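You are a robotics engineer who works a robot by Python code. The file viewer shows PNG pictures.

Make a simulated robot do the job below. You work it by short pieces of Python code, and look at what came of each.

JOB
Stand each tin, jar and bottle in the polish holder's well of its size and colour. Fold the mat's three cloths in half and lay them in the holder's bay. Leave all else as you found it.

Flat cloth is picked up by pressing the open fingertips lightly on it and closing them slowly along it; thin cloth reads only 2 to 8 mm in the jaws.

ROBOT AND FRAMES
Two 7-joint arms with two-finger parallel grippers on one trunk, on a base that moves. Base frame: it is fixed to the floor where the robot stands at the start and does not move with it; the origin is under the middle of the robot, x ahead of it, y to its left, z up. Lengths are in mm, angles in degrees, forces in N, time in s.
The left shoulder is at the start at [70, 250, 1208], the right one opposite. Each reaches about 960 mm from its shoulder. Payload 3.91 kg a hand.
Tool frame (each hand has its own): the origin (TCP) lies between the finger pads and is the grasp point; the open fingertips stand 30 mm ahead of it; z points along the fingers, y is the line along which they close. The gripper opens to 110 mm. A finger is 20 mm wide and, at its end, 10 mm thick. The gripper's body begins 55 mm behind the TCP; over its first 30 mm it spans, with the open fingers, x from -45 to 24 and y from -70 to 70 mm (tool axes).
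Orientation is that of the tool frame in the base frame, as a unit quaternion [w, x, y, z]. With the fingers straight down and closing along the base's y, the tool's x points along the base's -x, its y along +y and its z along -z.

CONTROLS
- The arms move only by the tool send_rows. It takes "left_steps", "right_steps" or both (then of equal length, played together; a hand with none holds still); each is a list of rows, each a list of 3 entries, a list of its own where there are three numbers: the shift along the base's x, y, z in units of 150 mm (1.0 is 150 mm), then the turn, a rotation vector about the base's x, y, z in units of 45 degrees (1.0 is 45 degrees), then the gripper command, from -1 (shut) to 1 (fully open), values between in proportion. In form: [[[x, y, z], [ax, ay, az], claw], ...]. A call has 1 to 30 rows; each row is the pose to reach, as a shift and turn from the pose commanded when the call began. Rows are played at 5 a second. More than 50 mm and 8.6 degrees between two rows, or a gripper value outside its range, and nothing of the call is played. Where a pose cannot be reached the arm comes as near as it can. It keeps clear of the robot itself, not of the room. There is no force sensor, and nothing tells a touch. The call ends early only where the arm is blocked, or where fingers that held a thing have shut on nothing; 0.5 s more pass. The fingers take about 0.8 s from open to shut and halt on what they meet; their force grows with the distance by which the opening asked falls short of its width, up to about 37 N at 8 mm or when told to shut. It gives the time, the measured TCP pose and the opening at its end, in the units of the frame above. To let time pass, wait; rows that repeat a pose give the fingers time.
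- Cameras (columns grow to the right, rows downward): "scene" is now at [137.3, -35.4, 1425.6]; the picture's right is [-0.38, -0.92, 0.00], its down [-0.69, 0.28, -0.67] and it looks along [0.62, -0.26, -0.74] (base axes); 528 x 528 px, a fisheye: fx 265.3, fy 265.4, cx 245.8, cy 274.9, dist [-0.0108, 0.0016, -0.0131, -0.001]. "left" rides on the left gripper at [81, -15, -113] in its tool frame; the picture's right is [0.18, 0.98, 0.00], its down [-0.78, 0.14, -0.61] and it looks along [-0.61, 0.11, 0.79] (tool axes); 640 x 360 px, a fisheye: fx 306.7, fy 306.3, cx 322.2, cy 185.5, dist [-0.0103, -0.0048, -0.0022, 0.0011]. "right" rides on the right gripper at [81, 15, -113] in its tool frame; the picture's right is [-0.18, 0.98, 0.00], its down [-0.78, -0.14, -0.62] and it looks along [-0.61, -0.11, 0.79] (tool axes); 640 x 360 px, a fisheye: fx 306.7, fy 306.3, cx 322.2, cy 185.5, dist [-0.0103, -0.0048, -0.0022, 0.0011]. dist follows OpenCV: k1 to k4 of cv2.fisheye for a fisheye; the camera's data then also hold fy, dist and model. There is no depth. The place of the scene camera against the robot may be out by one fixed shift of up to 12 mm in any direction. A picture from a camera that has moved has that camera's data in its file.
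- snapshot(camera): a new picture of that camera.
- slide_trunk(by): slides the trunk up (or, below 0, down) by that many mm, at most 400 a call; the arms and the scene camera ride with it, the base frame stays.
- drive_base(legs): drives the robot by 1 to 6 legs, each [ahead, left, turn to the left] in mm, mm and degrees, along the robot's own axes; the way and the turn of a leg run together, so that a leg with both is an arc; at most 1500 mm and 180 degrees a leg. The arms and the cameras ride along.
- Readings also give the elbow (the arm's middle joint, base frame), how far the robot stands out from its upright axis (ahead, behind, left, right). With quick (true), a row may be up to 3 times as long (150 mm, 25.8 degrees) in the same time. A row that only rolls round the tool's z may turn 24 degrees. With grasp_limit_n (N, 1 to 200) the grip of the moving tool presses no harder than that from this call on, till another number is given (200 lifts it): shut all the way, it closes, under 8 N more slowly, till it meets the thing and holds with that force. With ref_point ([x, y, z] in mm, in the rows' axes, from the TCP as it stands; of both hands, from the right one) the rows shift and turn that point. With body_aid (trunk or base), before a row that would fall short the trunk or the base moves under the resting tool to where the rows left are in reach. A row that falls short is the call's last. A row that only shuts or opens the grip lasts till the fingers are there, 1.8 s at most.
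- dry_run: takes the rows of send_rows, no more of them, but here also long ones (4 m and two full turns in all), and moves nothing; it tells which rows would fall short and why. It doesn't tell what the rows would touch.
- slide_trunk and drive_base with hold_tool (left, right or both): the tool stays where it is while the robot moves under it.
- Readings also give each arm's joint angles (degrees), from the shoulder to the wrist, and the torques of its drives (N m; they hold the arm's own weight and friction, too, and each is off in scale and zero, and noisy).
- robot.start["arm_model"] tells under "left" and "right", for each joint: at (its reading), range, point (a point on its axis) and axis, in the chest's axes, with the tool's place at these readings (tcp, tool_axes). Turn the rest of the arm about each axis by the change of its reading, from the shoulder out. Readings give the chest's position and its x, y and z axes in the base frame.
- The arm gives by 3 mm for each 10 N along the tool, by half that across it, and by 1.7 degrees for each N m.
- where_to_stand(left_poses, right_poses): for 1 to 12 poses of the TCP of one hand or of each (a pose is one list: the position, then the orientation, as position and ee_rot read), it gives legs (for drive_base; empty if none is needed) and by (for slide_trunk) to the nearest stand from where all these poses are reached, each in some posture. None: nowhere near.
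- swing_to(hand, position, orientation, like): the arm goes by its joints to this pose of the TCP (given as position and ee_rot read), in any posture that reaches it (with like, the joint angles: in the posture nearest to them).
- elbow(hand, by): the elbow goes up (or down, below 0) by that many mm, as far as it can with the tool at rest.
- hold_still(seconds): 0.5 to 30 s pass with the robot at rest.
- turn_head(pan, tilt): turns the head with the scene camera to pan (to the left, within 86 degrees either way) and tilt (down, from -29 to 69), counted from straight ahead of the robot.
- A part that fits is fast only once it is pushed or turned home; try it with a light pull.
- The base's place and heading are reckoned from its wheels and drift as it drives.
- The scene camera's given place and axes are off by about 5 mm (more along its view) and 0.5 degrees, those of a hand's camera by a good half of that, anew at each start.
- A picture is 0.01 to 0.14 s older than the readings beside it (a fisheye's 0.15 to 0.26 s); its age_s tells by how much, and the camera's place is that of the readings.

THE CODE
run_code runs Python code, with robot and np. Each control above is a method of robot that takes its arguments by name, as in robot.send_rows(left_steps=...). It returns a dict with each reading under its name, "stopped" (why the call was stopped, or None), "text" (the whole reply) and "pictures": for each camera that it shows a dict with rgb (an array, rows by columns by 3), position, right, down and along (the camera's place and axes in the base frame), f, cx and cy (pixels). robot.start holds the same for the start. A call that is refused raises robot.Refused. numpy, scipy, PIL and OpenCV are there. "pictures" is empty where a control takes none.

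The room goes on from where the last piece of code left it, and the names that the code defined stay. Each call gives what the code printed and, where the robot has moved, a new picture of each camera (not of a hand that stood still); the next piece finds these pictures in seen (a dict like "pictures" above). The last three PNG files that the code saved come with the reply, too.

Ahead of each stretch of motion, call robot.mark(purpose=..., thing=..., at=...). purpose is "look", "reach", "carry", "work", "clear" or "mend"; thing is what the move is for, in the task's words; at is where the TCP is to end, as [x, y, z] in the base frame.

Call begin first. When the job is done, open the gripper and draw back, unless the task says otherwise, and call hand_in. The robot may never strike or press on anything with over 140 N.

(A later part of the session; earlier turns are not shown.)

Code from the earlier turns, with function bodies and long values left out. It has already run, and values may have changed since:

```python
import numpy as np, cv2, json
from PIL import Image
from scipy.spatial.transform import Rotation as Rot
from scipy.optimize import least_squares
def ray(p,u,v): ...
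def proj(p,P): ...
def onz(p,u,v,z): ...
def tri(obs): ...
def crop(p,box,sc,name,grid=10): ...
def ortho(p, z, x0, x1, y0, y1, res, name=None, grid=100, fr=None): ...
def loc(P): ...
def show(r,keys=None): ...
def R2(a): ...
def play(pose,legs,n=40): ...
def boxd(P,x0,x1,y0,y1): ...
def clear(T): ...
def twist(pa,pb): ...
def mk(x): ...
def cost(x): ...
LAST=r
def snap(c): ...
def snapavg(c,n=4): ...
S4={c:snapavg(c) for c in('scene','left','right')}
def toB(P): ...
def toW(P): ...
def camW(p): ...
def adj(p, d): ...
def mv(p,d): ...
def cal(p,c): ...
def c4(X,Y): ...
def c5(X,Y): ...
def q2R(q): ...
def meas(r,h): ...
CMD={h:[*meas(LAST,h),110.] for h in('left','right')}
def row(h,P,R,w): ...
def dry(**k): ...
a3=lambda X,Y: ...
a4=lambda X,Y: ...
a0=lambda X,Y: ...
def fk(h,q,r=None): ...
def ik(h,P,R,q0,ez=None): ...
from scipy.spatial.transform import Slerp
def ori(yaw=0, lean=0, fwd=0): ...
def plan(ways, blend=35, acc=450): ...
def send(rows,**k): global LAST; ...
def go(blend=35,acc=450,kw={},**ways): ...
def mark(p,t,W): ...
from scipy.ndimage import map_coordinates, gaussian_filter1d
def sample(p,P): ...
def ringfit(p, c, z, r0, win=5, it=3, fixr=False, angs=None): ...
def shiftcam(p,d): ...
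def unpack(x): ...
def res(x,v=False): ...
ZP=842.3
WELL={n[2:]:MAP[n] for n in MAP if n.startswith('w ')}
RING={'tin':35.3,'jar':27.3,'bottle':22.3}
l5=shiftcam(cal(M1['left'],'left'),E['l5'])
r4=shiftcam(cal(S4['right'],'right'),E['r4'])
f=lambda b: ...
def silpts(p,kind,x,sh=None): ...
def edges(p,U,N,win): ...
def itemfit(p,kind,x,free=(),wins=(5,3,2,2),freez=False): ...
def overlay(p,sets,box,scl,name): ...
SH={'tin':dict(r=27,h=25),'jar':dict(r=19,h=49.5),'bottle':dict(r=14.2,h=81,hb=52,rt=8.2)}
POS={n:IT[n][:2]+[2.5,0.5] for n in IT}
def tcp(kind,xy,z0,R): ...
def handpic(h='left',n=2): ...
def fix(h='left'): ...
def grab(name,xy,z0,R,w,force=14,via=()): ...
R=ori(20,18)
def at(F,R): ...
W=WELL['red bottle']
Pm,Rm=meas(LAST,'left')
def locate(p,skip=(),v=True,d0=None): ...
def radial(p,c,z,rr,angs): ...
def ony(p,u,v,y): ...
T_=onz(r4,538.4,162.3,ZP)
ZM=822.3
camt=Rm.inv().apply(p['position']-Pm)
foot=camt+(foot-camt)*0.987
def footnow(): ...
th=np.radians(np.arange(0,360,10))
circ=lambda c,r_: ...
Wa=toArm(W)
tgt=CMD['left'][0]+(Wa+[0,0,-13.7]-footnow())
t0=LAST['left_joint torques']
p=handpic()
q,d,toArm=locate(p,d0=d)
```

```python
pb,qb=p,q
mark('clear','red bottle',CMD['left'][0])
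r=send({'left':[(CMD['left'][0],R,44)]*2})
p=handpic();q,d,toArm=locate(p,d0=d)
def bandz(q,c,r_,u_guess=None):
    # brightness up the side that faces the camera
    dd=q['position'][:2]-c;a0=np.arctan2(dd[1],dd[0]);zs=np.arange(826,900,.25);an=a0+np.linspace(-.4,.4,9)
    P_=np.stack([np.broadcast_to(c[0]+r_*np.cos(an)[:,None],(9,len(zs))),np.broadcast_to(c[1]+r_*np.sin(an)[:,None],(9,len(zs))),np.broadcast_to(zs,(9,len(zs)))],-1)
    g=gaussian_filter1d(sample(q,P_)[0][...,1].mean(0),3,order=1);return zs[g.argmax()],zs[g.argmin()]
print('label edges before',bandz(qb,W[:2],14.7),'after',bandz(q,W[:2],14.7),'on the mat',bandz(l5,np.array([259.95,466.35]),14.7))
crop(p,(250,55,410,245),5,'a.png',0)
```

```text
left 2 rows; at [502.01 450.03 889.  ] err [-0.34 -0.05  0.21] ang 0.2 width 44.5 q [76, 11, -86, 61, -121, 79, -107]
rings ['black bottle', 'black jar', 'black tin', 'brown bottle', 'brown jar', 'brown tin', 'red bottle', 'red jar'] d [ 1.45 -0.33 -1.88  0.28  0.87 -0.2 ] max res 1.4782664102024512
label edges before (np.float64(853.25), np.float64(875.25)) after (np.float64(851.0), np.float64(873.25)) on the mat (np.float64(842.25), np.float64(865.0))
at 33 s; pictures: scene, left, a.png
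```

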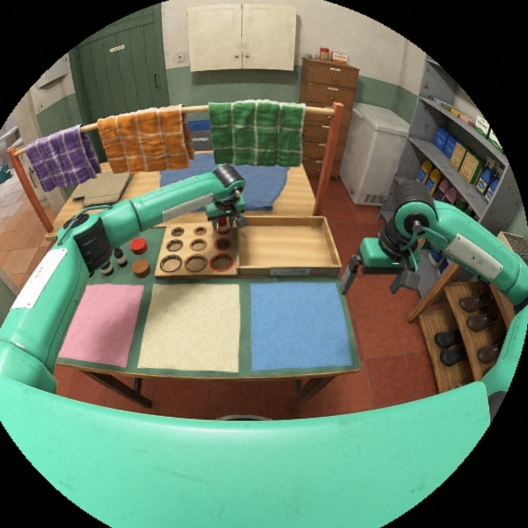

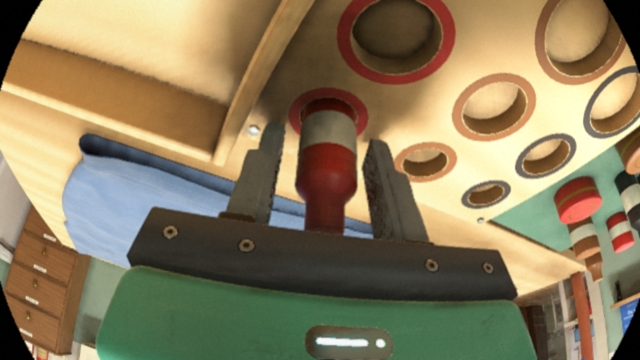

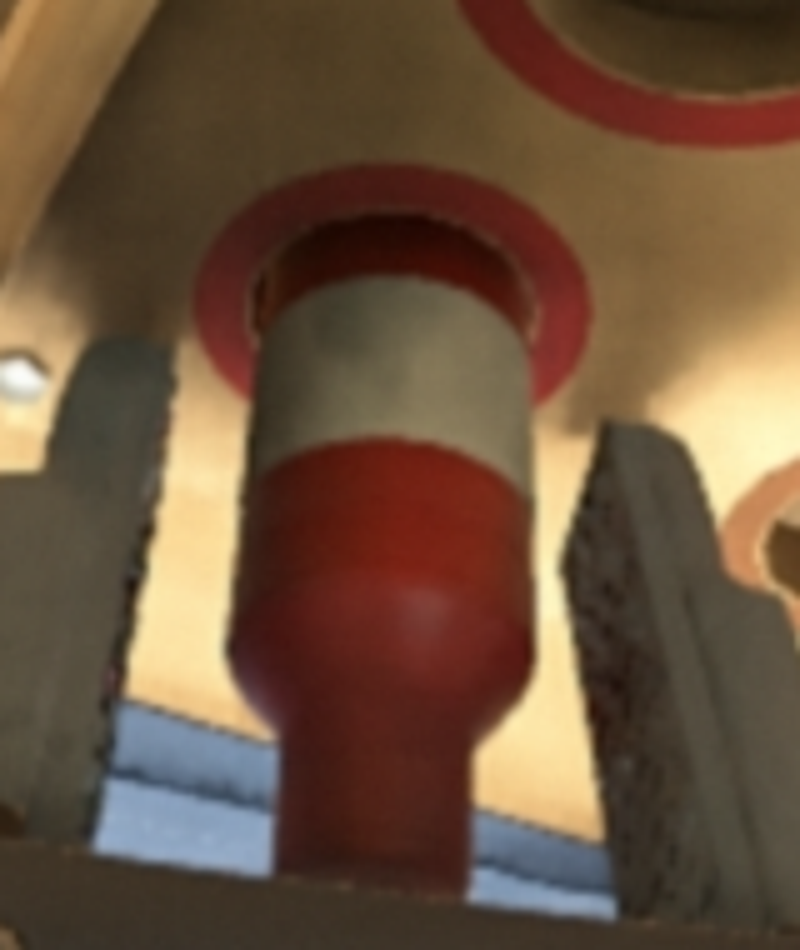

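```python
LOG={'red_in':(p,q)}
def nextitem(name,yaw,lean,w,back=25,up=50,hov=68):
    k=name.split()[1];R2_=ori(yaw,lean);G=tcp(k,POS[name],ZM+2.5,R2_)
    P0,R0,w0=CMD['left'];bk=R0.apply([1,0,0]);bk[2]=0;bk/=np.linalg.norm(bk)
    H_=G+[0,0,hov];mark('reach',name,G)
    A_=P0+bk*back+[0,0,up];B_=(A_+H_)/2;B_[2]=max(A_[2],H_[2])+12
    r=go(left=[(A_,R0,w0,150),(B_,Slerp([0,1],Rot.concatenate([R0,R2_]))(.5),w,235),(H_,R2_,w,235)],blend=30)
    return R2_
POS['brown bottle']=np.array([57.5,430.])
R=nextitem('brown bottle',28,18,46,up=62)
p=handpic();LOG['brown bottle hover']=p
x,sh,c,m=itemfit(p,'bottle',[*POS['brown bottle'],825],('r','h','rt'),wins=(9,5,3,2));print(x,sh,c,m)
x2,sh,c,m=itemfit(p,'bottle',x,(),freez=True);print(x2,c,m)
overlay(p,[silpts(p,'bottle',x2)[0]],(120,0,520,260),3,'a.png')
```

```text
left 14 rows; at [ 59.76 425.09 952.2 ] err [-0.35  0.    0.28] ang 0.3 width 44.5 q [77, 53, -79, 71, -111, 75, -132]
[ 59.16 433.05 825.  ] {'r': np.float64(14.548341986074876), 'h': np.float64(80.84766657190247), 'hb': 53, 'rt': np.float64(8.609037244395594)} 50 68
[ 59.36 432.92 825.9 ] 51 68
at 37 s; pictures: scene, left, a.png
```

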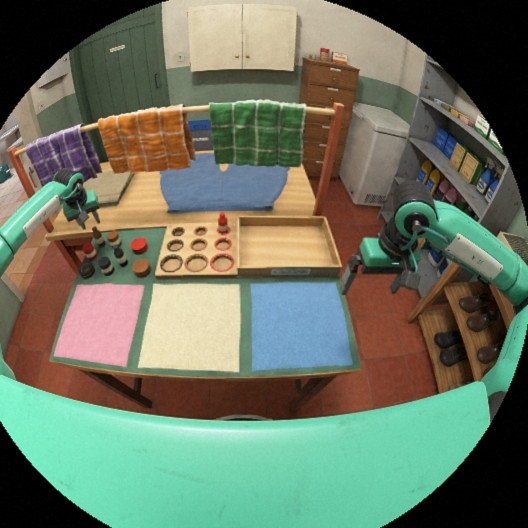

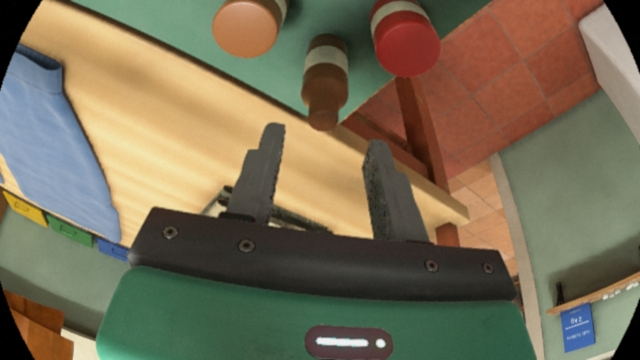

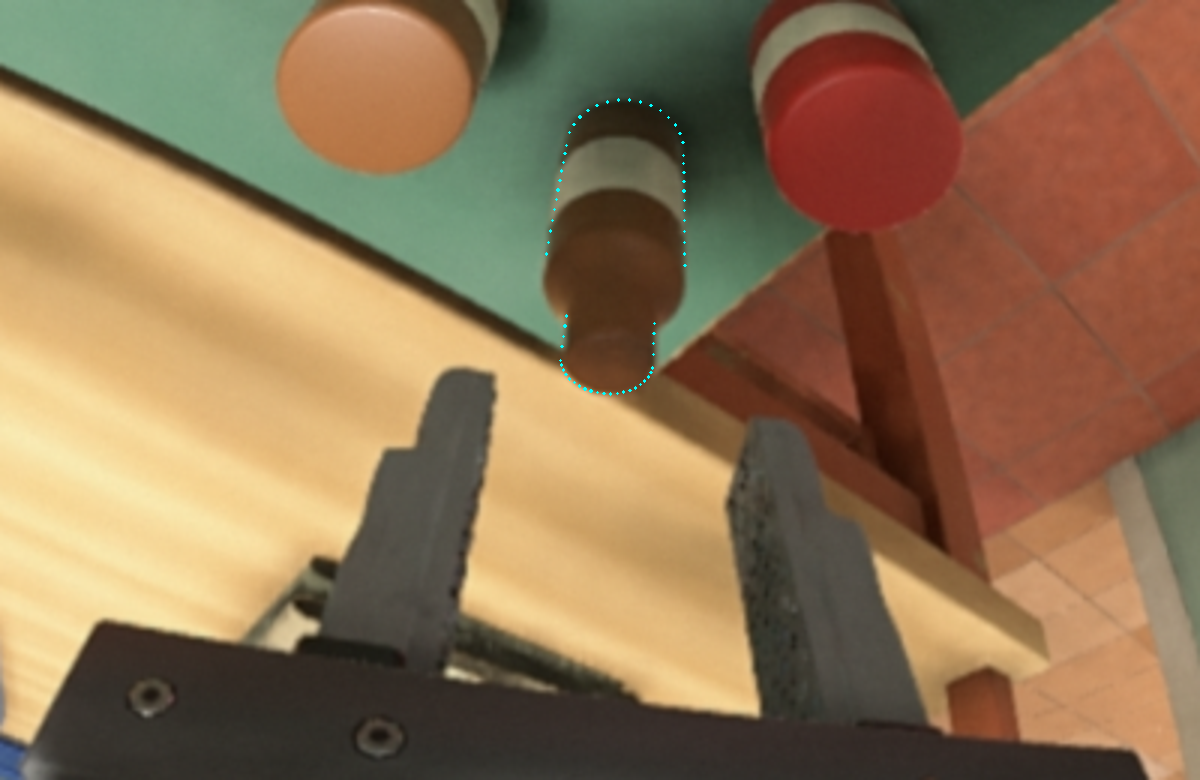

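```python
r=grab('brown bottle',(59.2,433.),825,R,46)
Pg,Rg=meas(LAST,'left');p=handpic(n=3);LOG['brown bottle grip']=p
x,sh,c,m=itemfit(p,'bottle',[59.2,433,825],(),freez=True);print('free z',x,c,m)
x1,sh,c,m=itemfit(p,'bottle',[59.2,433,825],());print(x1,c,m)
foot_red=foot.copy();foot=Rg.inv().apply(x1-Pg);print('foot',foot,Rg.inv().apply(x-Pg),'red',foot_red)
def bandw(p):
    # width of the pale label across the picture, px
    g=p['rgb'][...,1].astype(float);out=[]
    col=g[:,322:330].mean(1);dg=gaussian_filter1d(col,1,order=1);v0=90+dg[90:130].argmax();v1=125+dg[125:160].argmin()
    sub=lambda a,i:i+0.5*(a[i-1]-a[i+1])/(a[i-1]-2*a[i]+a[i+1])
    return sub(dg,v0),sub(dg,v1)
print(bandw(p),bandw(pb))
im=Image.new('RGB',(1200,950));im.paste(overlay(p,[silpts(p,'bottle',x1)[0]],(270,55,390,245),5,None),(0,0));im.paste(crop(pb,(270,55,390,245),5,None,0),(600,0));im.save('a.png')
```

```text
left 6 rows; at [ 61.94 427.79 884.4 ] err [ 0.13 -0.3   0.28] ang 0.3 width 29.3 q [71, 51, -80, 67, -112, 68, -132]
free z [ 58.47 434.01 824.18] 45 68
[ 58.93 433.42 825.  ] 44 68
foot [12.37  0.34 58.45] [11.93  0.48 59.45] red [13.35 -0.07 58.49]
(np.float64(108.13396407961469), np.float64(138.95886168441868)) (np.float64(106.49908482096674), np.float64(137.69773009553538))
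at 40 s; pictures: scene, left, a.png
```

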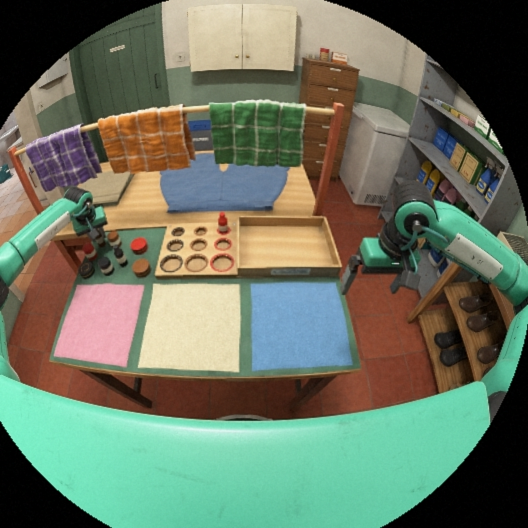

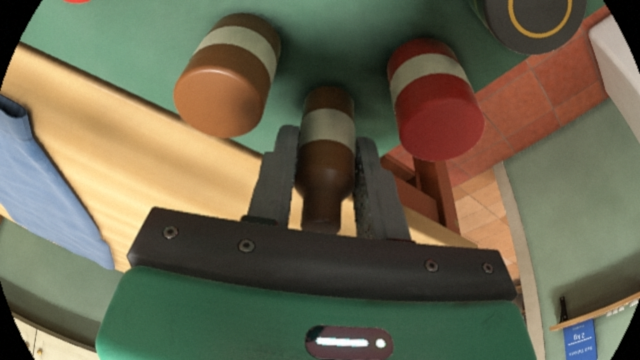

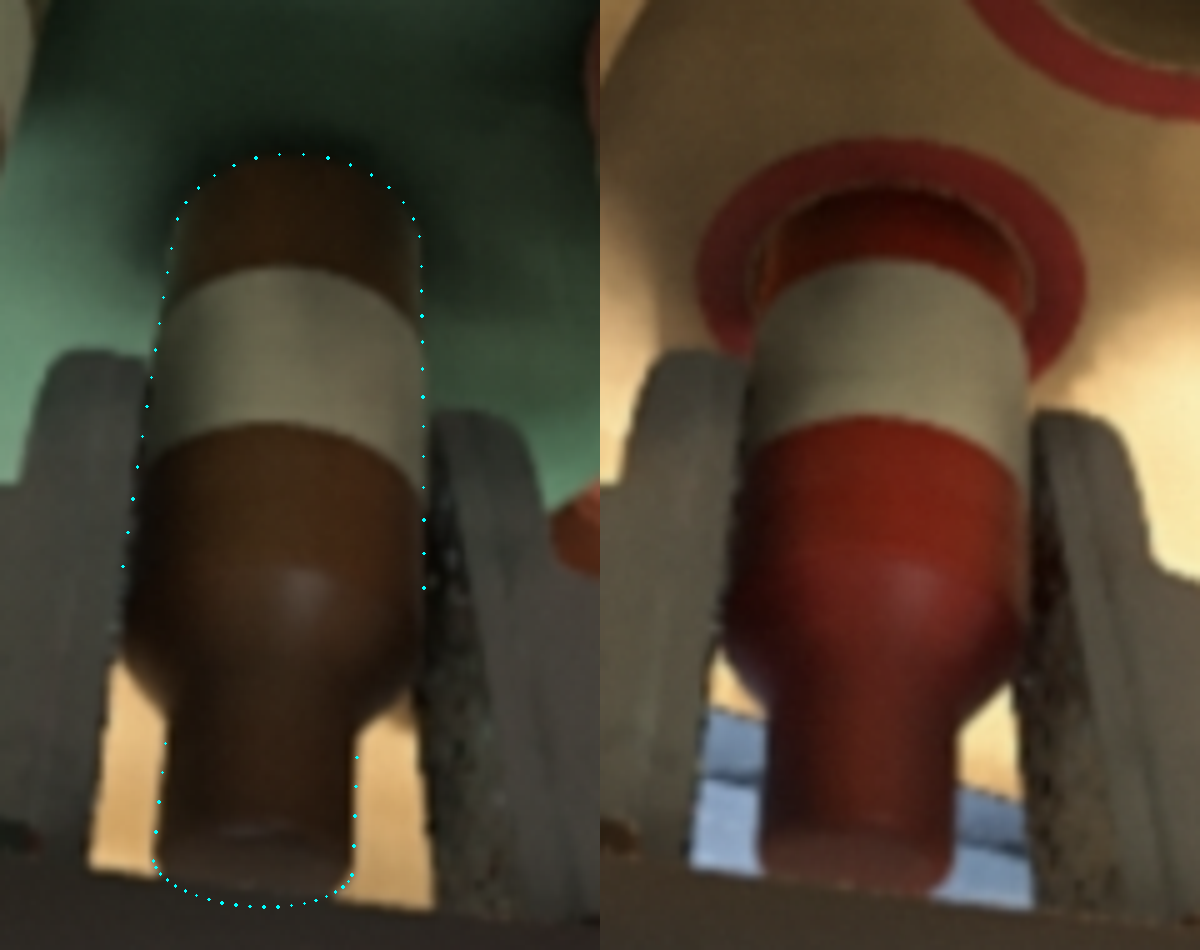

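```python
foot=np.array([12.3,0.1,58.8])
DONE=['red bottle']
def carry(name,R1,lift,off=(0.8,0.3,0.8),gap=5,far=30):
    global W,p,q,d,toArm,R
    W=WELL[name];P0,R0,_=CMD['left'];T_=W+off
    mark('carry',name,at([*T_[:2],830],R1))
    B_=at(T_+[0,0,gap+far],R1);A_=P0+[0,0,lift];u=(A_-B_)[:2];u/=np.linalg.norm(u)
    B0=B_+[*(u*45),max(0,A_[2]-B_[2])*0.6]
    r=go(left=[(A_,R0,0,160),(B0,R1,0,235),(B_-[0,0,8],R1,0,150),(at(T_+[0,0,gap],R1),R1,0,60)],blend=22)
    R=R1;return look()
def look(name='a.png'):
    global p,q,d,toArm
    p=handpic();q,d,toArm=locate(p,skip=())
    F=footnow();Wa=toArm(W);print('well',Wa,'foot',F,'diff',Wa-F)
    k=[n for n in WELL if WELL[n] is W][0].split()[1]
    uv=proj(p,F).round().astype(int);hw={'bottle':60,'jar':65,'tin':80}[k]
    overlay(p,[proj(p,circ(Wa,RING[k])),proj(p,circ(F,SH[k]['r']))],(uv[0]-hw,uv[1]-hw,uv[0]+hw,uv[1]+hw),6,name)
    return Wa-F
e=carry('brown bottle',ori(22,18),68)
```

```text
left 15 rows; at [427.36 449.6  908.6 ] err [0.15 0.4  0.78] ang 0.1 width 29.3 q [76, 20, -84, 68, -120, 81, -108]
rings ['black bottle', 'black jar', 'black tin', 'brown bottle', 'brown jar', 'red bottle'] d [ 0.93 -1.39 -1.63  0.16  0.72 -0.29] max res 0.7600777222853594
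well [424.26 455.54 842.87] foot [424.85 455.57 848.88] diff [-0.58 -0.03 -6.01]
at 43 s; pictures: scene, left, a.png
```

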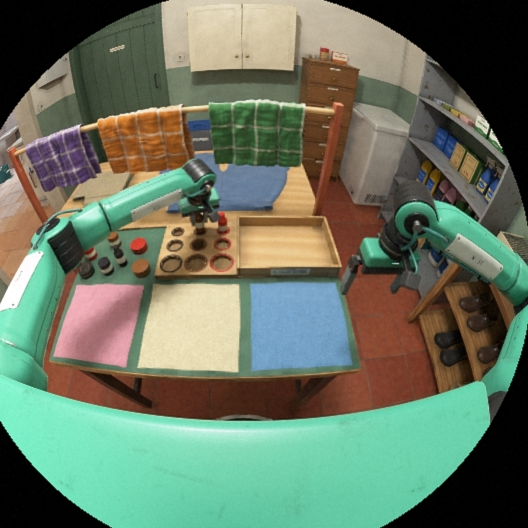

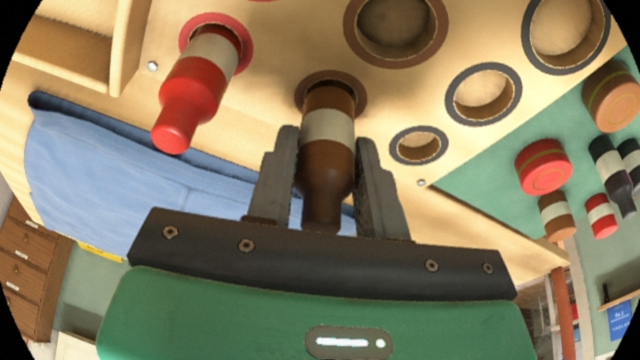

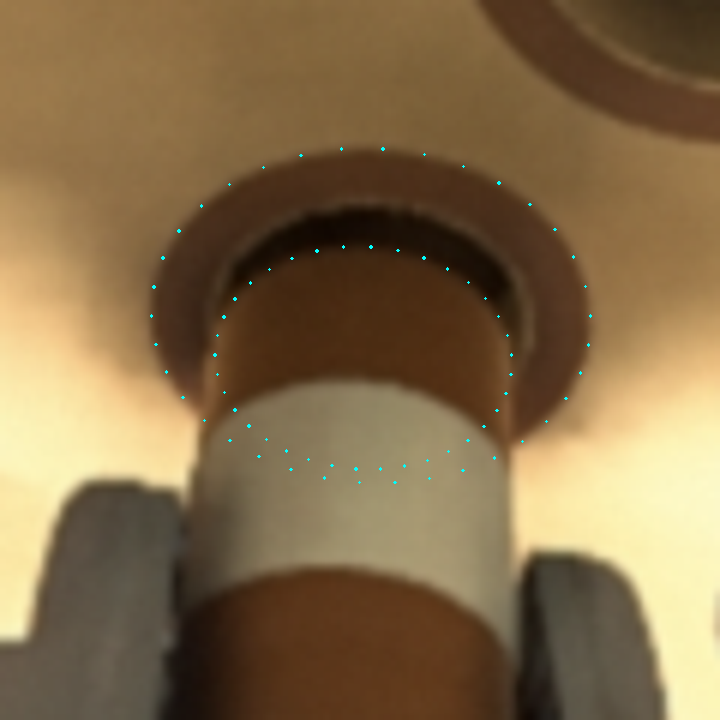

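```python
LOG['brown bottle over']=(p,q)
def topfit(q,c,z,r0):
    # centre of a cap's outline, as seen, on the plane z
    U=proj(q,circ([*c,z],r0));N=proj(q,circ([*c,z],r0+.5))-U;N/=np.linalg.norm(N,axis=1)[:,None]
    dd=q['position'][:2]-c;m=np.cos(th-np.arctan2(dd[1],dd[0]))<0.1
    for win in(7,3):
        Q,ok=edges(q,U,N,win);X=np.array([onz(q,*uv,z)[:2] for uv in Q[ok&m]])
        o=least_squares(lambda x:np.linalg.norm(X-x,axis=1)-r0,c,loss='cauchy',f_scale=.4);c=o.x;U=proj(q,circ([*c,z],r0))
    return c
for z in(906,908,910,912):print(z,topfit(q,WELL['red bottle'][:2],z,8.7))
print('label',bandz(q,WELL['red bottle'][:2],14.7))
def insert(e,depth,v=28):
    P0=CMD['left'][0];A_=P0+[e[0],e[1],min(-1.5,e[2]+3.5)];B_=P0+[e[0],e[1],e[2]-depth]
    t0=np.array(LAST['left_joint torques'])
    r=go(left=[(A_,R,0,20),(B_,R,0,v)],blend=1);print('torque change',np.array(r['left_joint torques'])-t0)
    return look()
e=insert(e,12)
```

```text
906 [499.21 459.71]
908 [499.34 462.32]
910 [498.97 459.21]
912 [498.56 456.11]
label (np.float64(850.75), np.float64(873.25))
left 4 rows; at [427.11 449.25 891.7 ] err [0.49 0.08 1.89] ang 0.3 width 29.3 q [75, 20, -84, 67, -121, 79, -107]
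torque change [-2.8  -0.41 -1.74 -0.32  0.2  -0.04  0.  ]
rings ['black bottle', 'black jar', 'black tin', 'brown bottle', 'brown jar', 'red bottle'] d [ 1.13 -1.83 -1.01  0.19  0.7  -0.34] max res 0.7846656063693066
well [423.69 455.91 842.22] foot [424.39 455.35 832.  ] diff [-0.71  0.56 10.22]
at 45 s; pictures: scene, left, a.png
```

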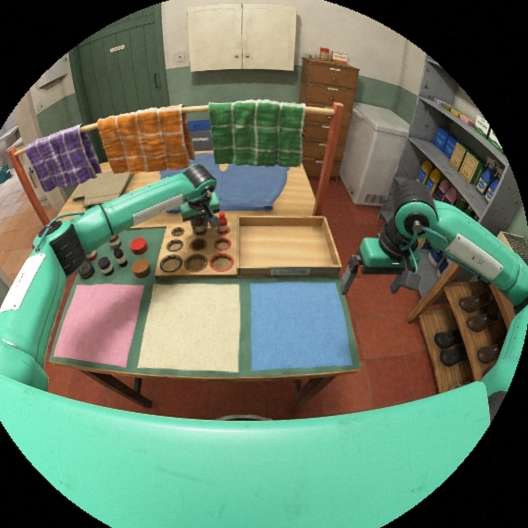

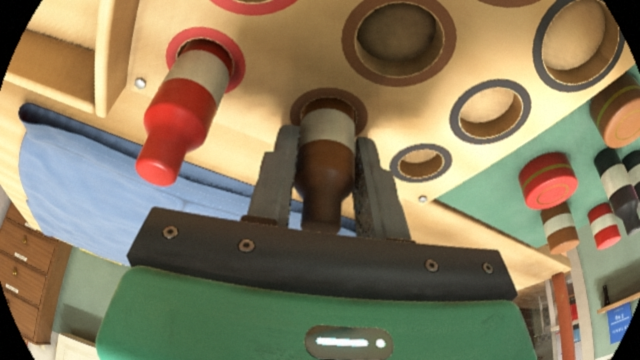

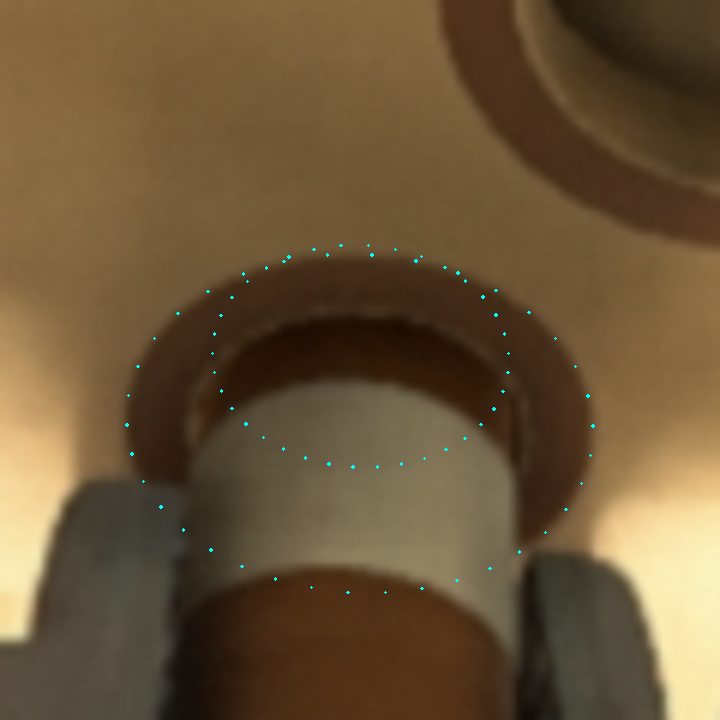

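```python
def release(name,w):
    mark('clear',name,CMD['left'][0]);return [(CMD['left'][0],CMD['left'][1],w)]
def nextitem(prev,wrel,name,yaw,lean,w,back=25,up=50,hov=68):
    k=name.split()[1];R2_=ori(yaw,lean);G=tcp(k,POS[name],ZM+2.5,R2_)
    P0,R0,w0=CMD['left'];bk=R0.apply([1,0,0]);bk[2]=0;bk/=np.linalg.norm(bk)
    mark('clear',prev,P0);send({'left':[(P0,R0,wrel)]})
    H_=G+[0,0,hov];mark('reach',name,G)
    A_=P0+bk*back+[0,0,up];B_=(A_+H_)/2;B_[2]=max(A_[2],H_[2])+10
    r=go(left=[(A_,R0,wrel,150),(B_,Slerp([0,1],Rot.concatenate([R0,R2_]))(.5),w,235),(H_,R2_,w,235)],blend=30)
    p=handpic();LOG[name+' hover']=p
    x,sh,c,m=itemfit(p,k,[*POS[name],825],('r','h')+(('rt',) if k=='bottle' else ()),wins=(9,5,3,2));print(x,{a:round(float(v),2) for a,v in sh.items()},c,m)
    x2,sh,c,m=itemfit(p,k,x,(),freez=True);print('free z',x2,c,m)
    overlay(p,[silpts(p,k,x2)[0]],(170,0,490,220),3,'a.png')
    return R2_,x,x2
POS['black bottle']=np.array([177.5,337.])
R,x,x2=nextitem('brown bottle',44,'black bottle',85,18,46,up=62)
```

```text
left 1 rows; at [425.66 449.42 889.5 ] err [-0.96  0.25 -0.31] ang 0.4 width 44.1 q [75, 20, -84, 67, -121, 79, -107]
left 13 rows; at [182.1  336.27 952.3 ] err [-0.94 -0.25  0.38] ang 0.3 width 44.1 q [74, 49, -78, 89, -115, 100, -56]
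[178.54 338.62 825.  ] {'r': 14.96, 'h': 80.38, 'hb': 53.0, 'rt': 9.02} 57 68
free z [180.09 338.7  827.39] 58 68
at 50 s; pictures: scene, left, a.png
```

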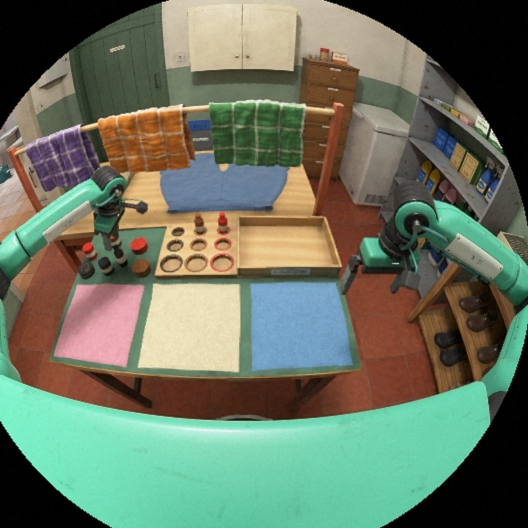

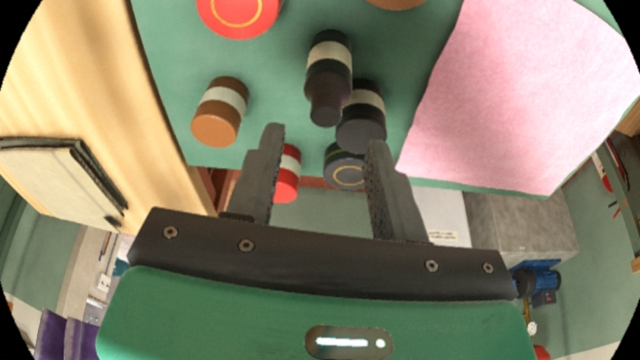

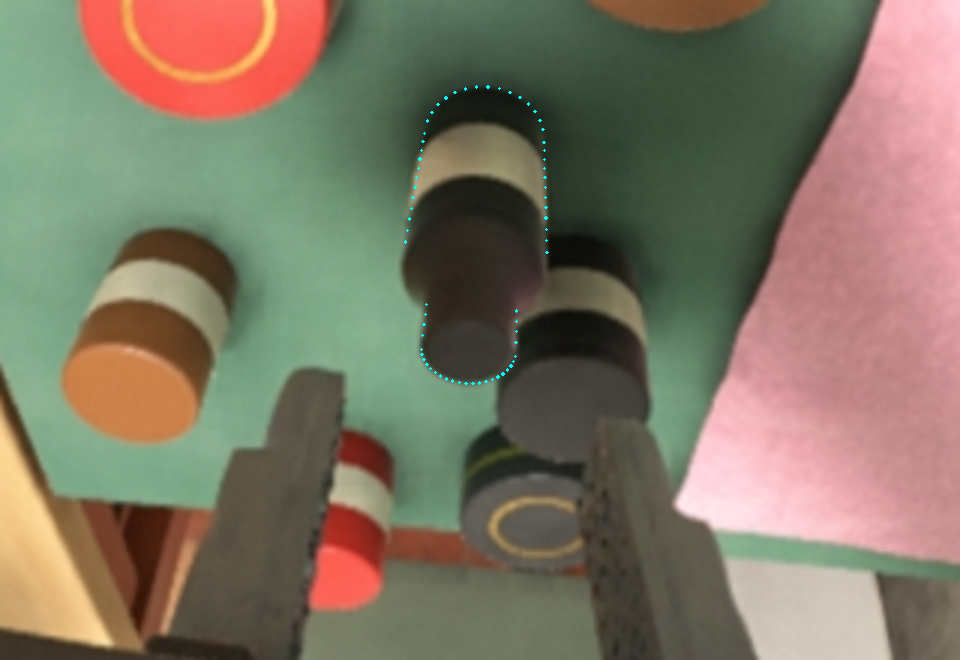

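```python
p=LOG['black bottle hover']
for n in('black jar','brown jar'):
    x_,sh,c,m=itemfit(p,'jar',[*(POS[n]+[2,2]),825.5],('r','h'),wins=(7,4,2,2));print(n,x_,sh,c,m)
    if n=='black jar':xj=x_
assert xj[0]<138
def gripped(name,xy,z0,w):
    global foot
    r=grab(name,xy,z0,R,w);k=name.split()[1]
    Pg,Rg=meas(LAST,'left');p=handpic(n=3);LOG[name+' grip']=(p,Pg,Rg)
    x,sh,c,m=itemfit(p,k,[*xy,z0],(),freez=True);print('free z',x,c,m,Rg.inv().apply(x-Pg))
    x1,sh,c,m=itemfit(p,k,[*xy,z0],());foot=Rg.inv().apply(x1-Pg);print('fixed z',x1,c,m,foot)
    overlay(p,[silpts(p,k,x1)[0]],(230,30,430,250),4.5,'a.png');return p
p=gripped('black bottle',(179,338.6),825.6,44);print(bandw(p))
```

```text
black jar [120.39 307.31 825.5 ] {'r': np.float64(20.613339941543355), 'h': np.float64(37.021087979367266)} 36 60
brown jar [124.43 424.51 825.5 ] {'r': np.float64(19.25161869952536), 'h': np.float64(48.38084701269399)} 54 60
left 6 rows; at [184.   338.82 884.5 ] err [-0.54  0.7  -0.22] ang 0.2 width 29.3 q [70, 47, -80, 86, -118, 94, -55]
free z [176.49 339.76 823.56] 40 68 [11.63 -0.13 60.29]
fixed z [177.99 339.71 825.6 ] 35 68 [12.42 -0.22 57.9 ]
(np.float64(108.3812278959099), np.float64(140.1304274734791))
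at 53 s; pictures: scene, left, a.png
```

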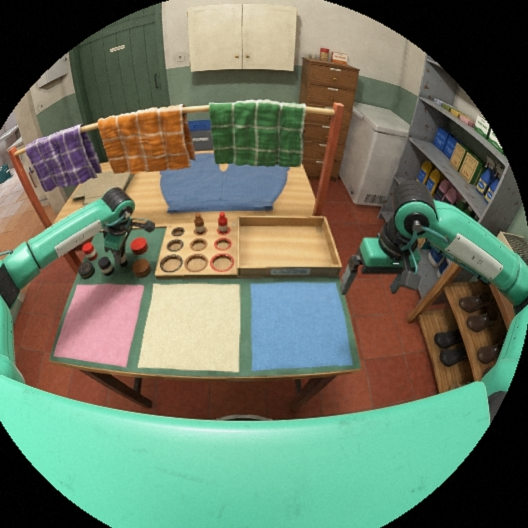

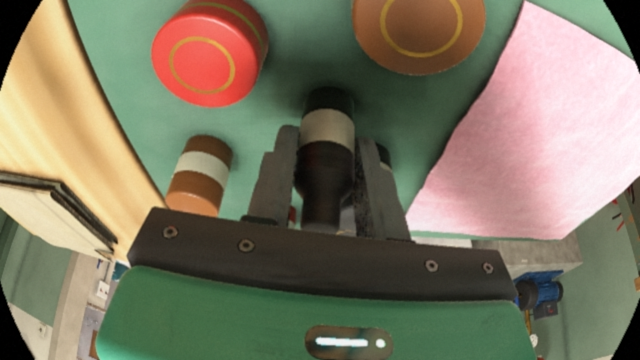

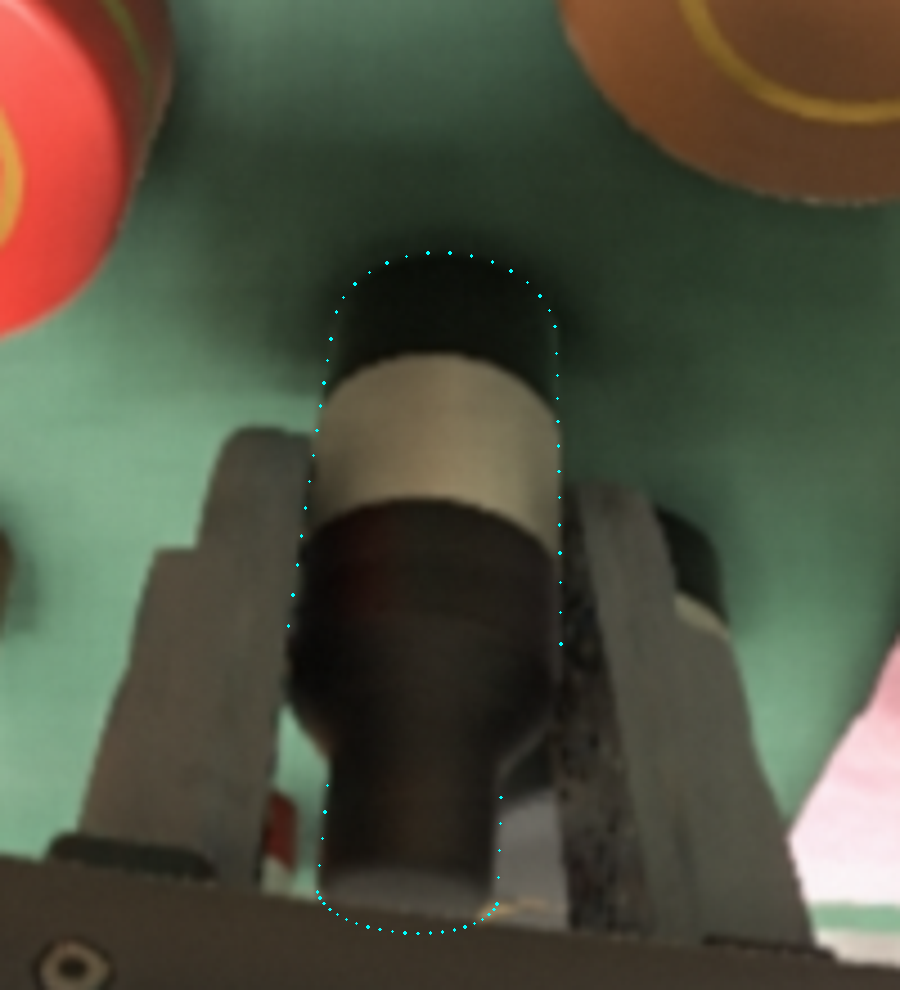

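```python
foot=np.array([12.2,-0.1,58.2])
e=carry('black bottle',ori(22,18),52,off=(0.3,0.8,1.0))
```

```text
left 15 rows; at [350.33 449.99 907.5 ] err [-0.18  0.52  0.08] ang 0.2 width 29.3 q [76, 29, -84, 72, -118, 78, -112]
rings ['black bottle', 'black jar', 'brown bottle'] d [-0.1  -1.19 -1.73 -0.1   0.27 -0.39] max res 0.6772526655337572
well [347.99 455.66 843.93] foot [348.1  456.05 848.39] diff [-0.1  -0.39 -4.46]
at 56 s; pictures: scene, left, a.png
```

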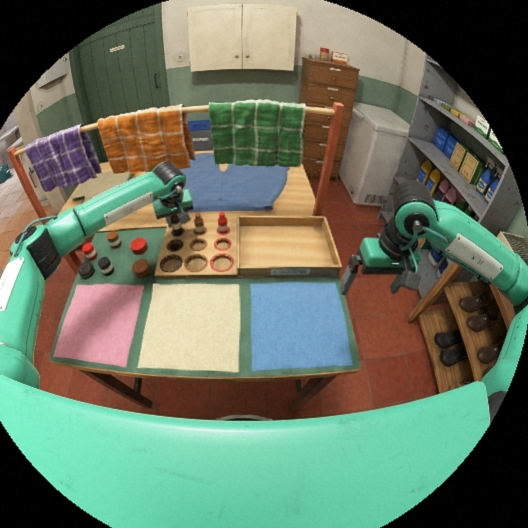

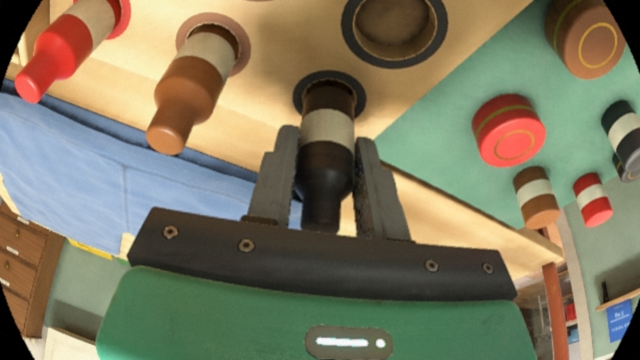

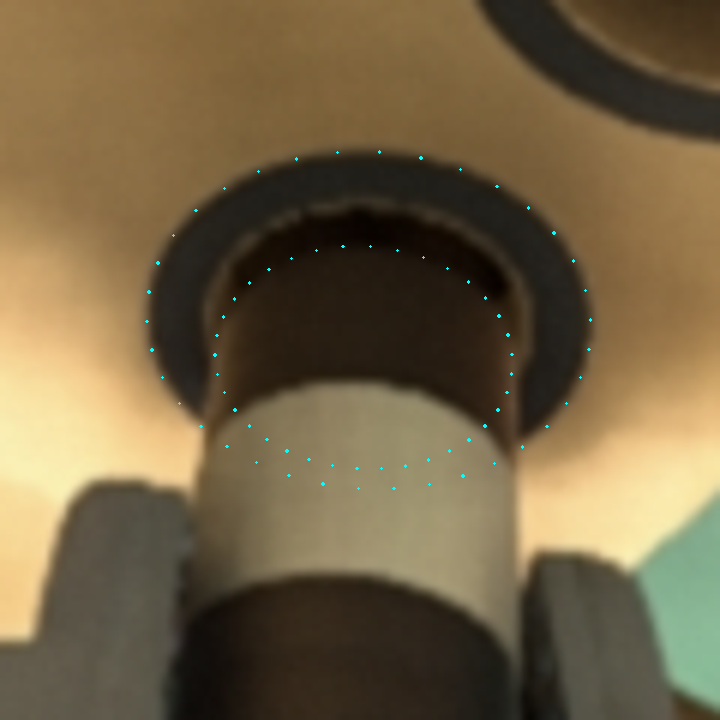

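```python
e=insert(e,11.5)
```

```text
left 4 rows; at [350.48 449.11 892.6 ] err [0.07 0.03 1.14] ang 0.2 width 29.3 q [75, 28, -83, 71, -120, 77, -112]
torque change [-2.51 -1.05 -1.7  -0.6   0.08 -0.27 -0.03]
rings ['black bottle', 'black jar', 'brown bottle'] d [ 0.28 -1.67 -0.1  -0.08  0.3  -0.44] max res 0.6931552991195673
well [347.52 456.02 842.24] foot [348.14 455.23 833.5 ] diff [-0.63  0.79  8.74]
at 57 s; pictures: scene, left, a.png
```

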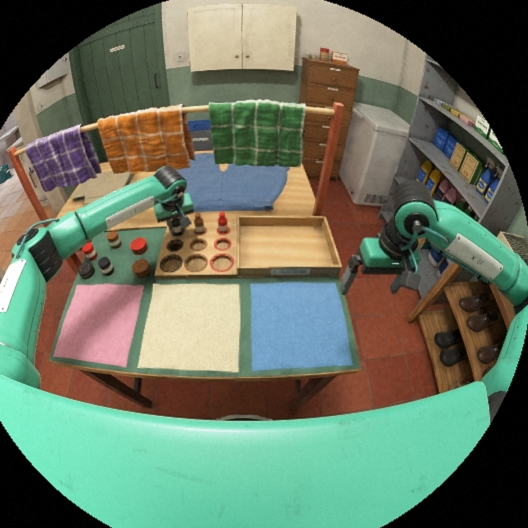

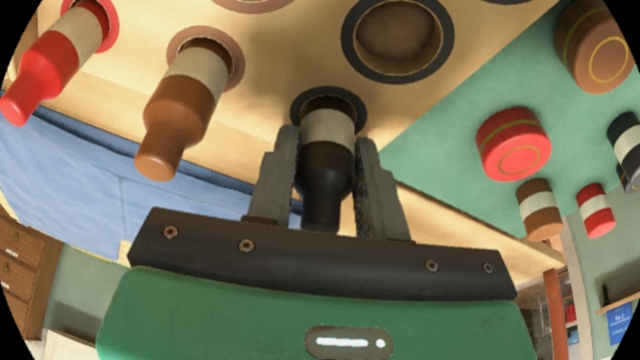

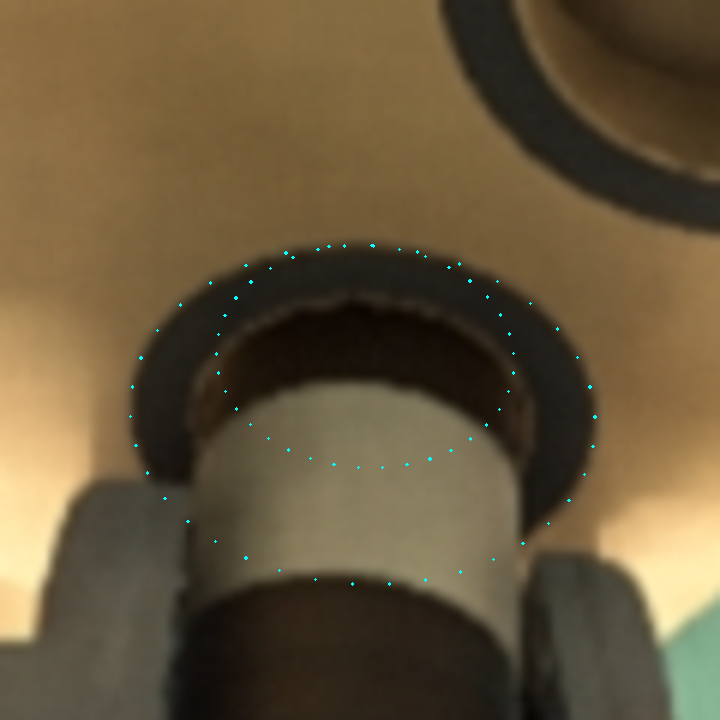

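```python
POS['red jar']=np.array([39.5,376.]);SH['jar']=dict(r=19.4,h=49)
R,x,x2=nextitem('black bottle',44,'red jar',28,0,58,up=62,hov=48)
```

```text
left 1 rows; at [350.2  449.57 891.6 ] err [-0.21  0.49  0.14] ang 0.2 width 44.1 q [74, 28, -84, 71, -120, 77, -112]
left 12 rows; at [ 38.7  376.45 928.5 ] err [-0.8   0.45 -0.3 ] ang 0.1 width 58.1 q [75, 54, -77, 64, -98, 86, -142]
[ 35.04 382.47 825.  ] {'r': 20.98, 'h': 36.09} 53 60
free z [ 39.15 377.2  841.12] 33 60
at 62 s; pictures: scene, left, a.png
```

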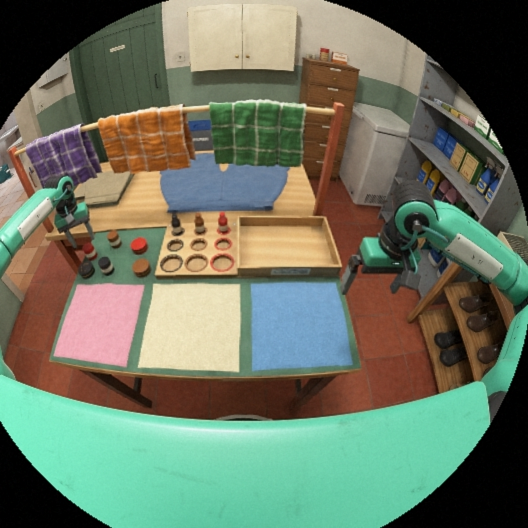

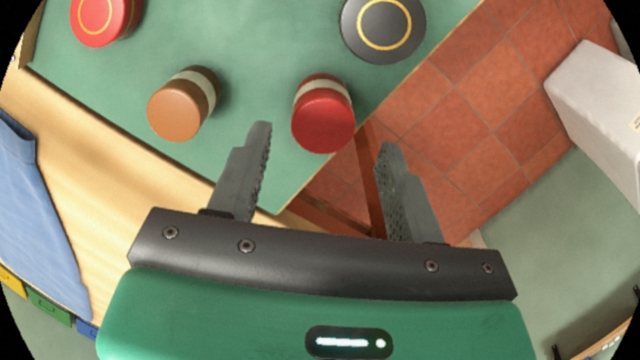

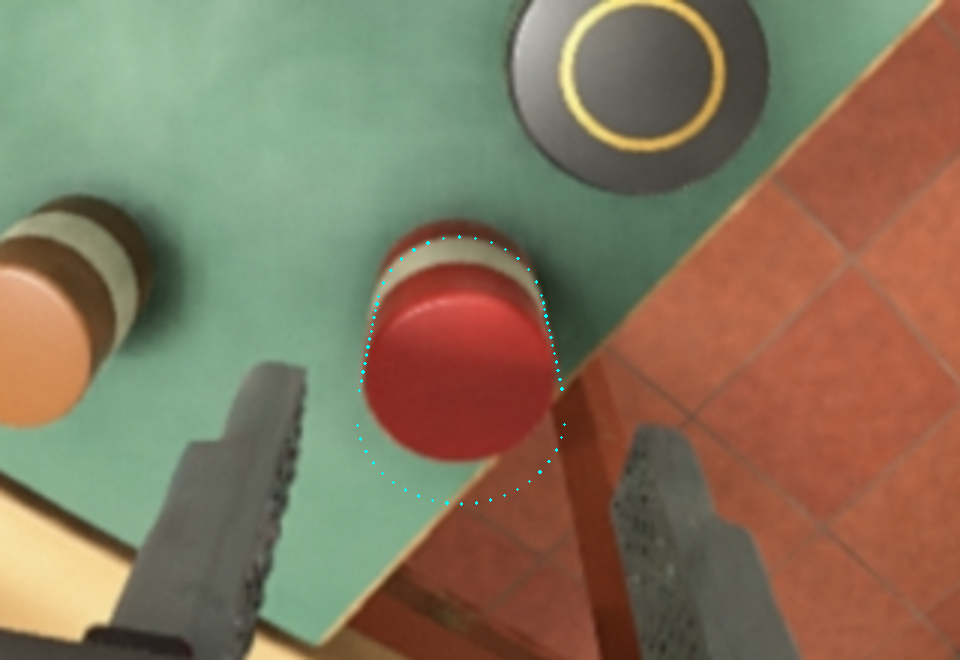

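```python
p=LOG['red jar hover']
x,sh,c,m=itemfit(p,'jar',[38.5,377,825],('r','h'),wins=(3,2,2,2));print(x,sh,c,m)
x2,sh2,c,m=itemfit(p,'jar',x,(),wins=(2,2),freez=True);print(x2,c,m)
for n in('brown jar',):
    x_,sh_,c,m=itemfit(p,'jar',[122,426,825],('r','h'),wins=(4,2,2));print(n,x_,sh_,c,m)
overlay(p,[silpts(p,'jar',x,sh)[0],silpts(p,'jar',x_,sh_)[0]],(130,40,390,180),4.5,'a.png')
```

```text
[ 38.83 377.81 825.  ] {'r': np.float64(19.512978772933057), 'h': np.float64(48.09396510860937)} 50 60
[ 38.92 377.74 824.48] 47 60
brown jar [121.44 428.31 825.  ] {'r': np.float64(19.486409187880128), 'h': np.float64(49.09960337317326)} 47 60
at 62 s; pictures: a.png
```

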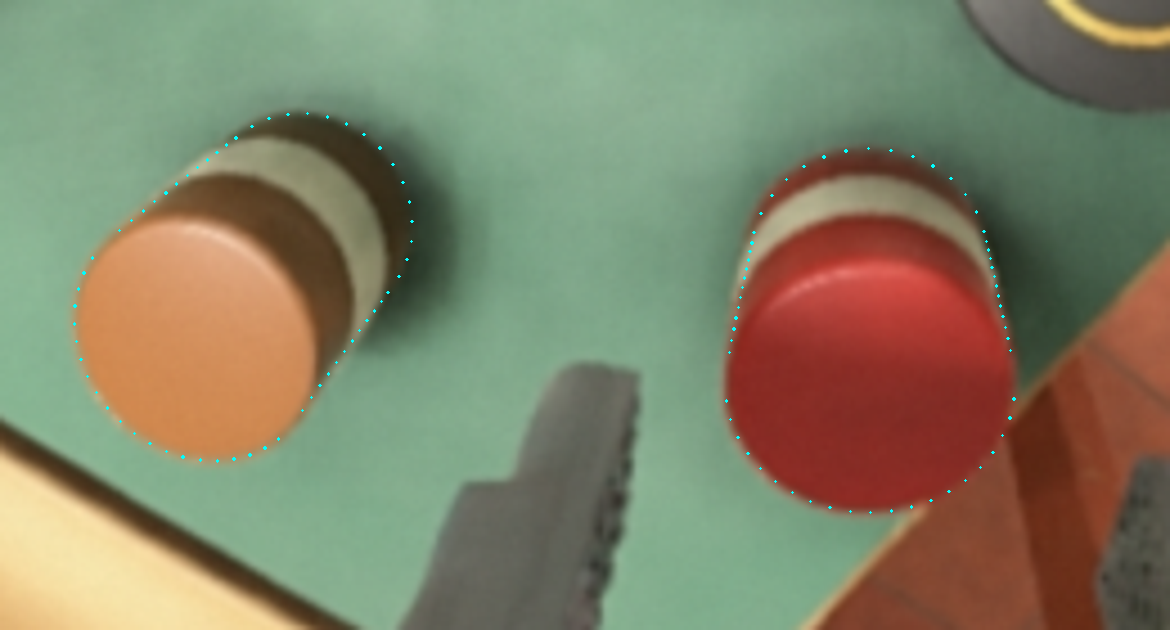

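```python
SH['jar']=dict(r=19.5,h=48.5);POS['brown jar']=np.array([121.4,428.])
_itemfit=itemfit
def itemfit(p,kind,x,free=(),wins=(3,2,2,2),freez=False): return _itemfit(p,kind,x,free,wins,freez)
p=gripped('red jar',(38.8,377.8),825,58)
```

```text
left 6 rows; at [ 38.06 377.86 880.7 ] err [-0.74  0.06 -0.3 ] ang 0.4 width 38.8 q [71, 52, -78, 61, -98, 82, -143]
free z [ 38.46 378.11 824.91] 44 60 [-0.24 -0.18 55.79]
fixed z [ 38.49 378.04 825.  ] 45 60 [-0.16 -0.18 55.7 ]
at 65 s; pictures: scene, left, a.png
```

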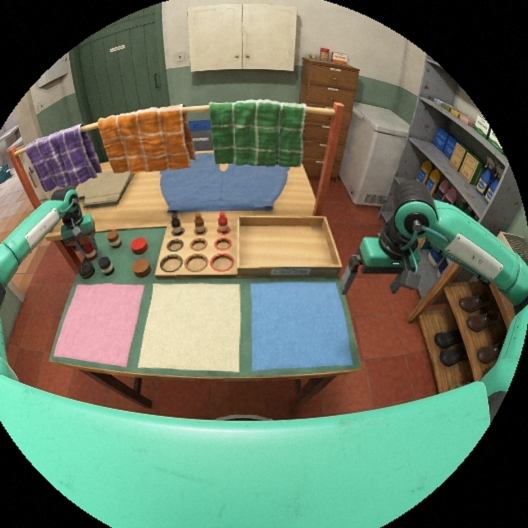

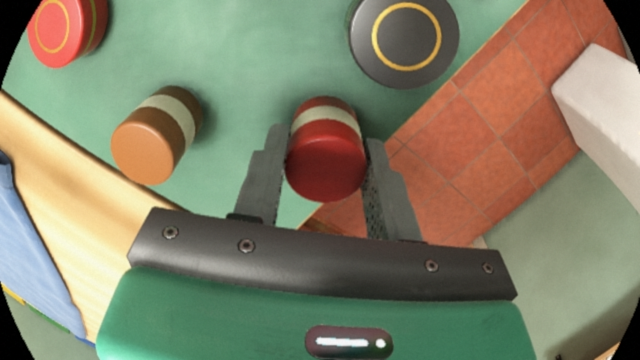

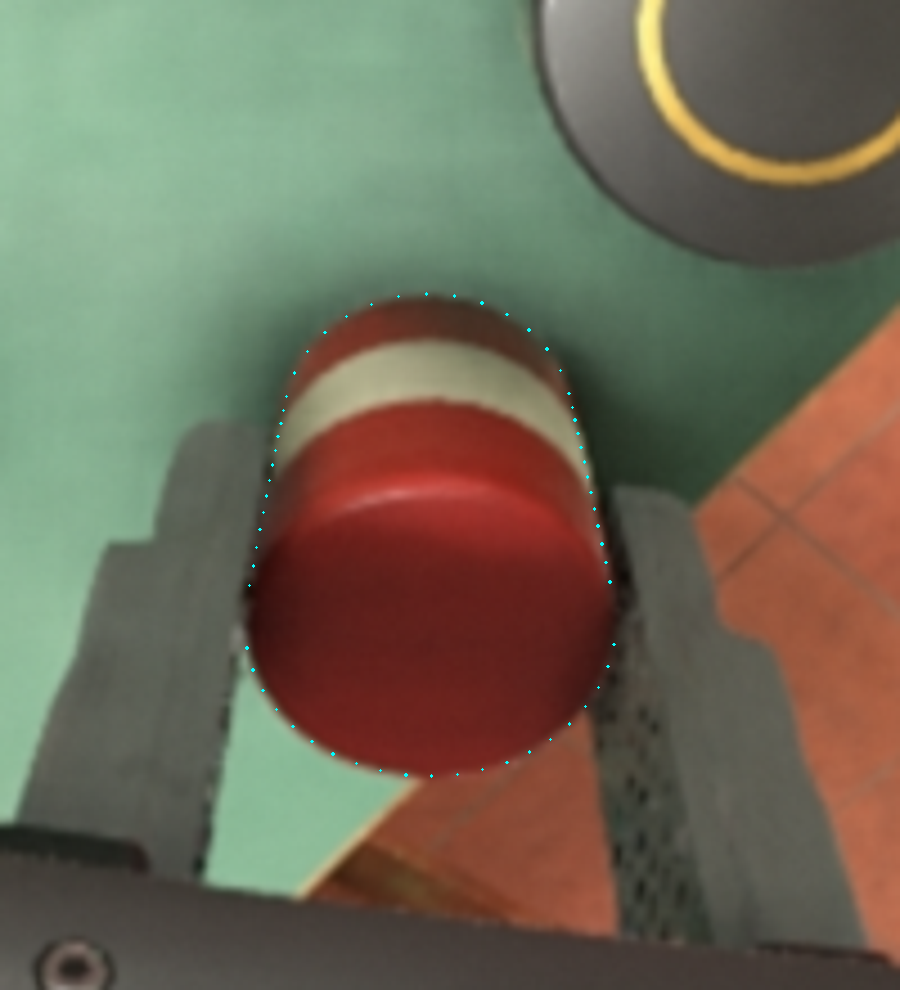

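```python
e=carry('red jar',ori(28,0),64,off=(0.5,0.5,0.8))
```

```text
left 16 rows; at [499.22 394.   904.4 ] err [-1.18  0.39  0.6 ] ang 0.3 width 38.8 q [76, 14, -81, 65, -105, 88, -101]
rings ['black jar', 'black tin', 'brown jar', 'brown tin', 'red jar', 'red tin'] d [ 1.59 -0.57 -2.09  0.24  0.81 -0.07] max res 0.7403045820122619
well [500.74 393.12 843.37] foot [499.35 394.08 848.7 ] diff [ 1.39 -0.96 -5.33]
at 70 s; pictures: scene, left, a.png
```

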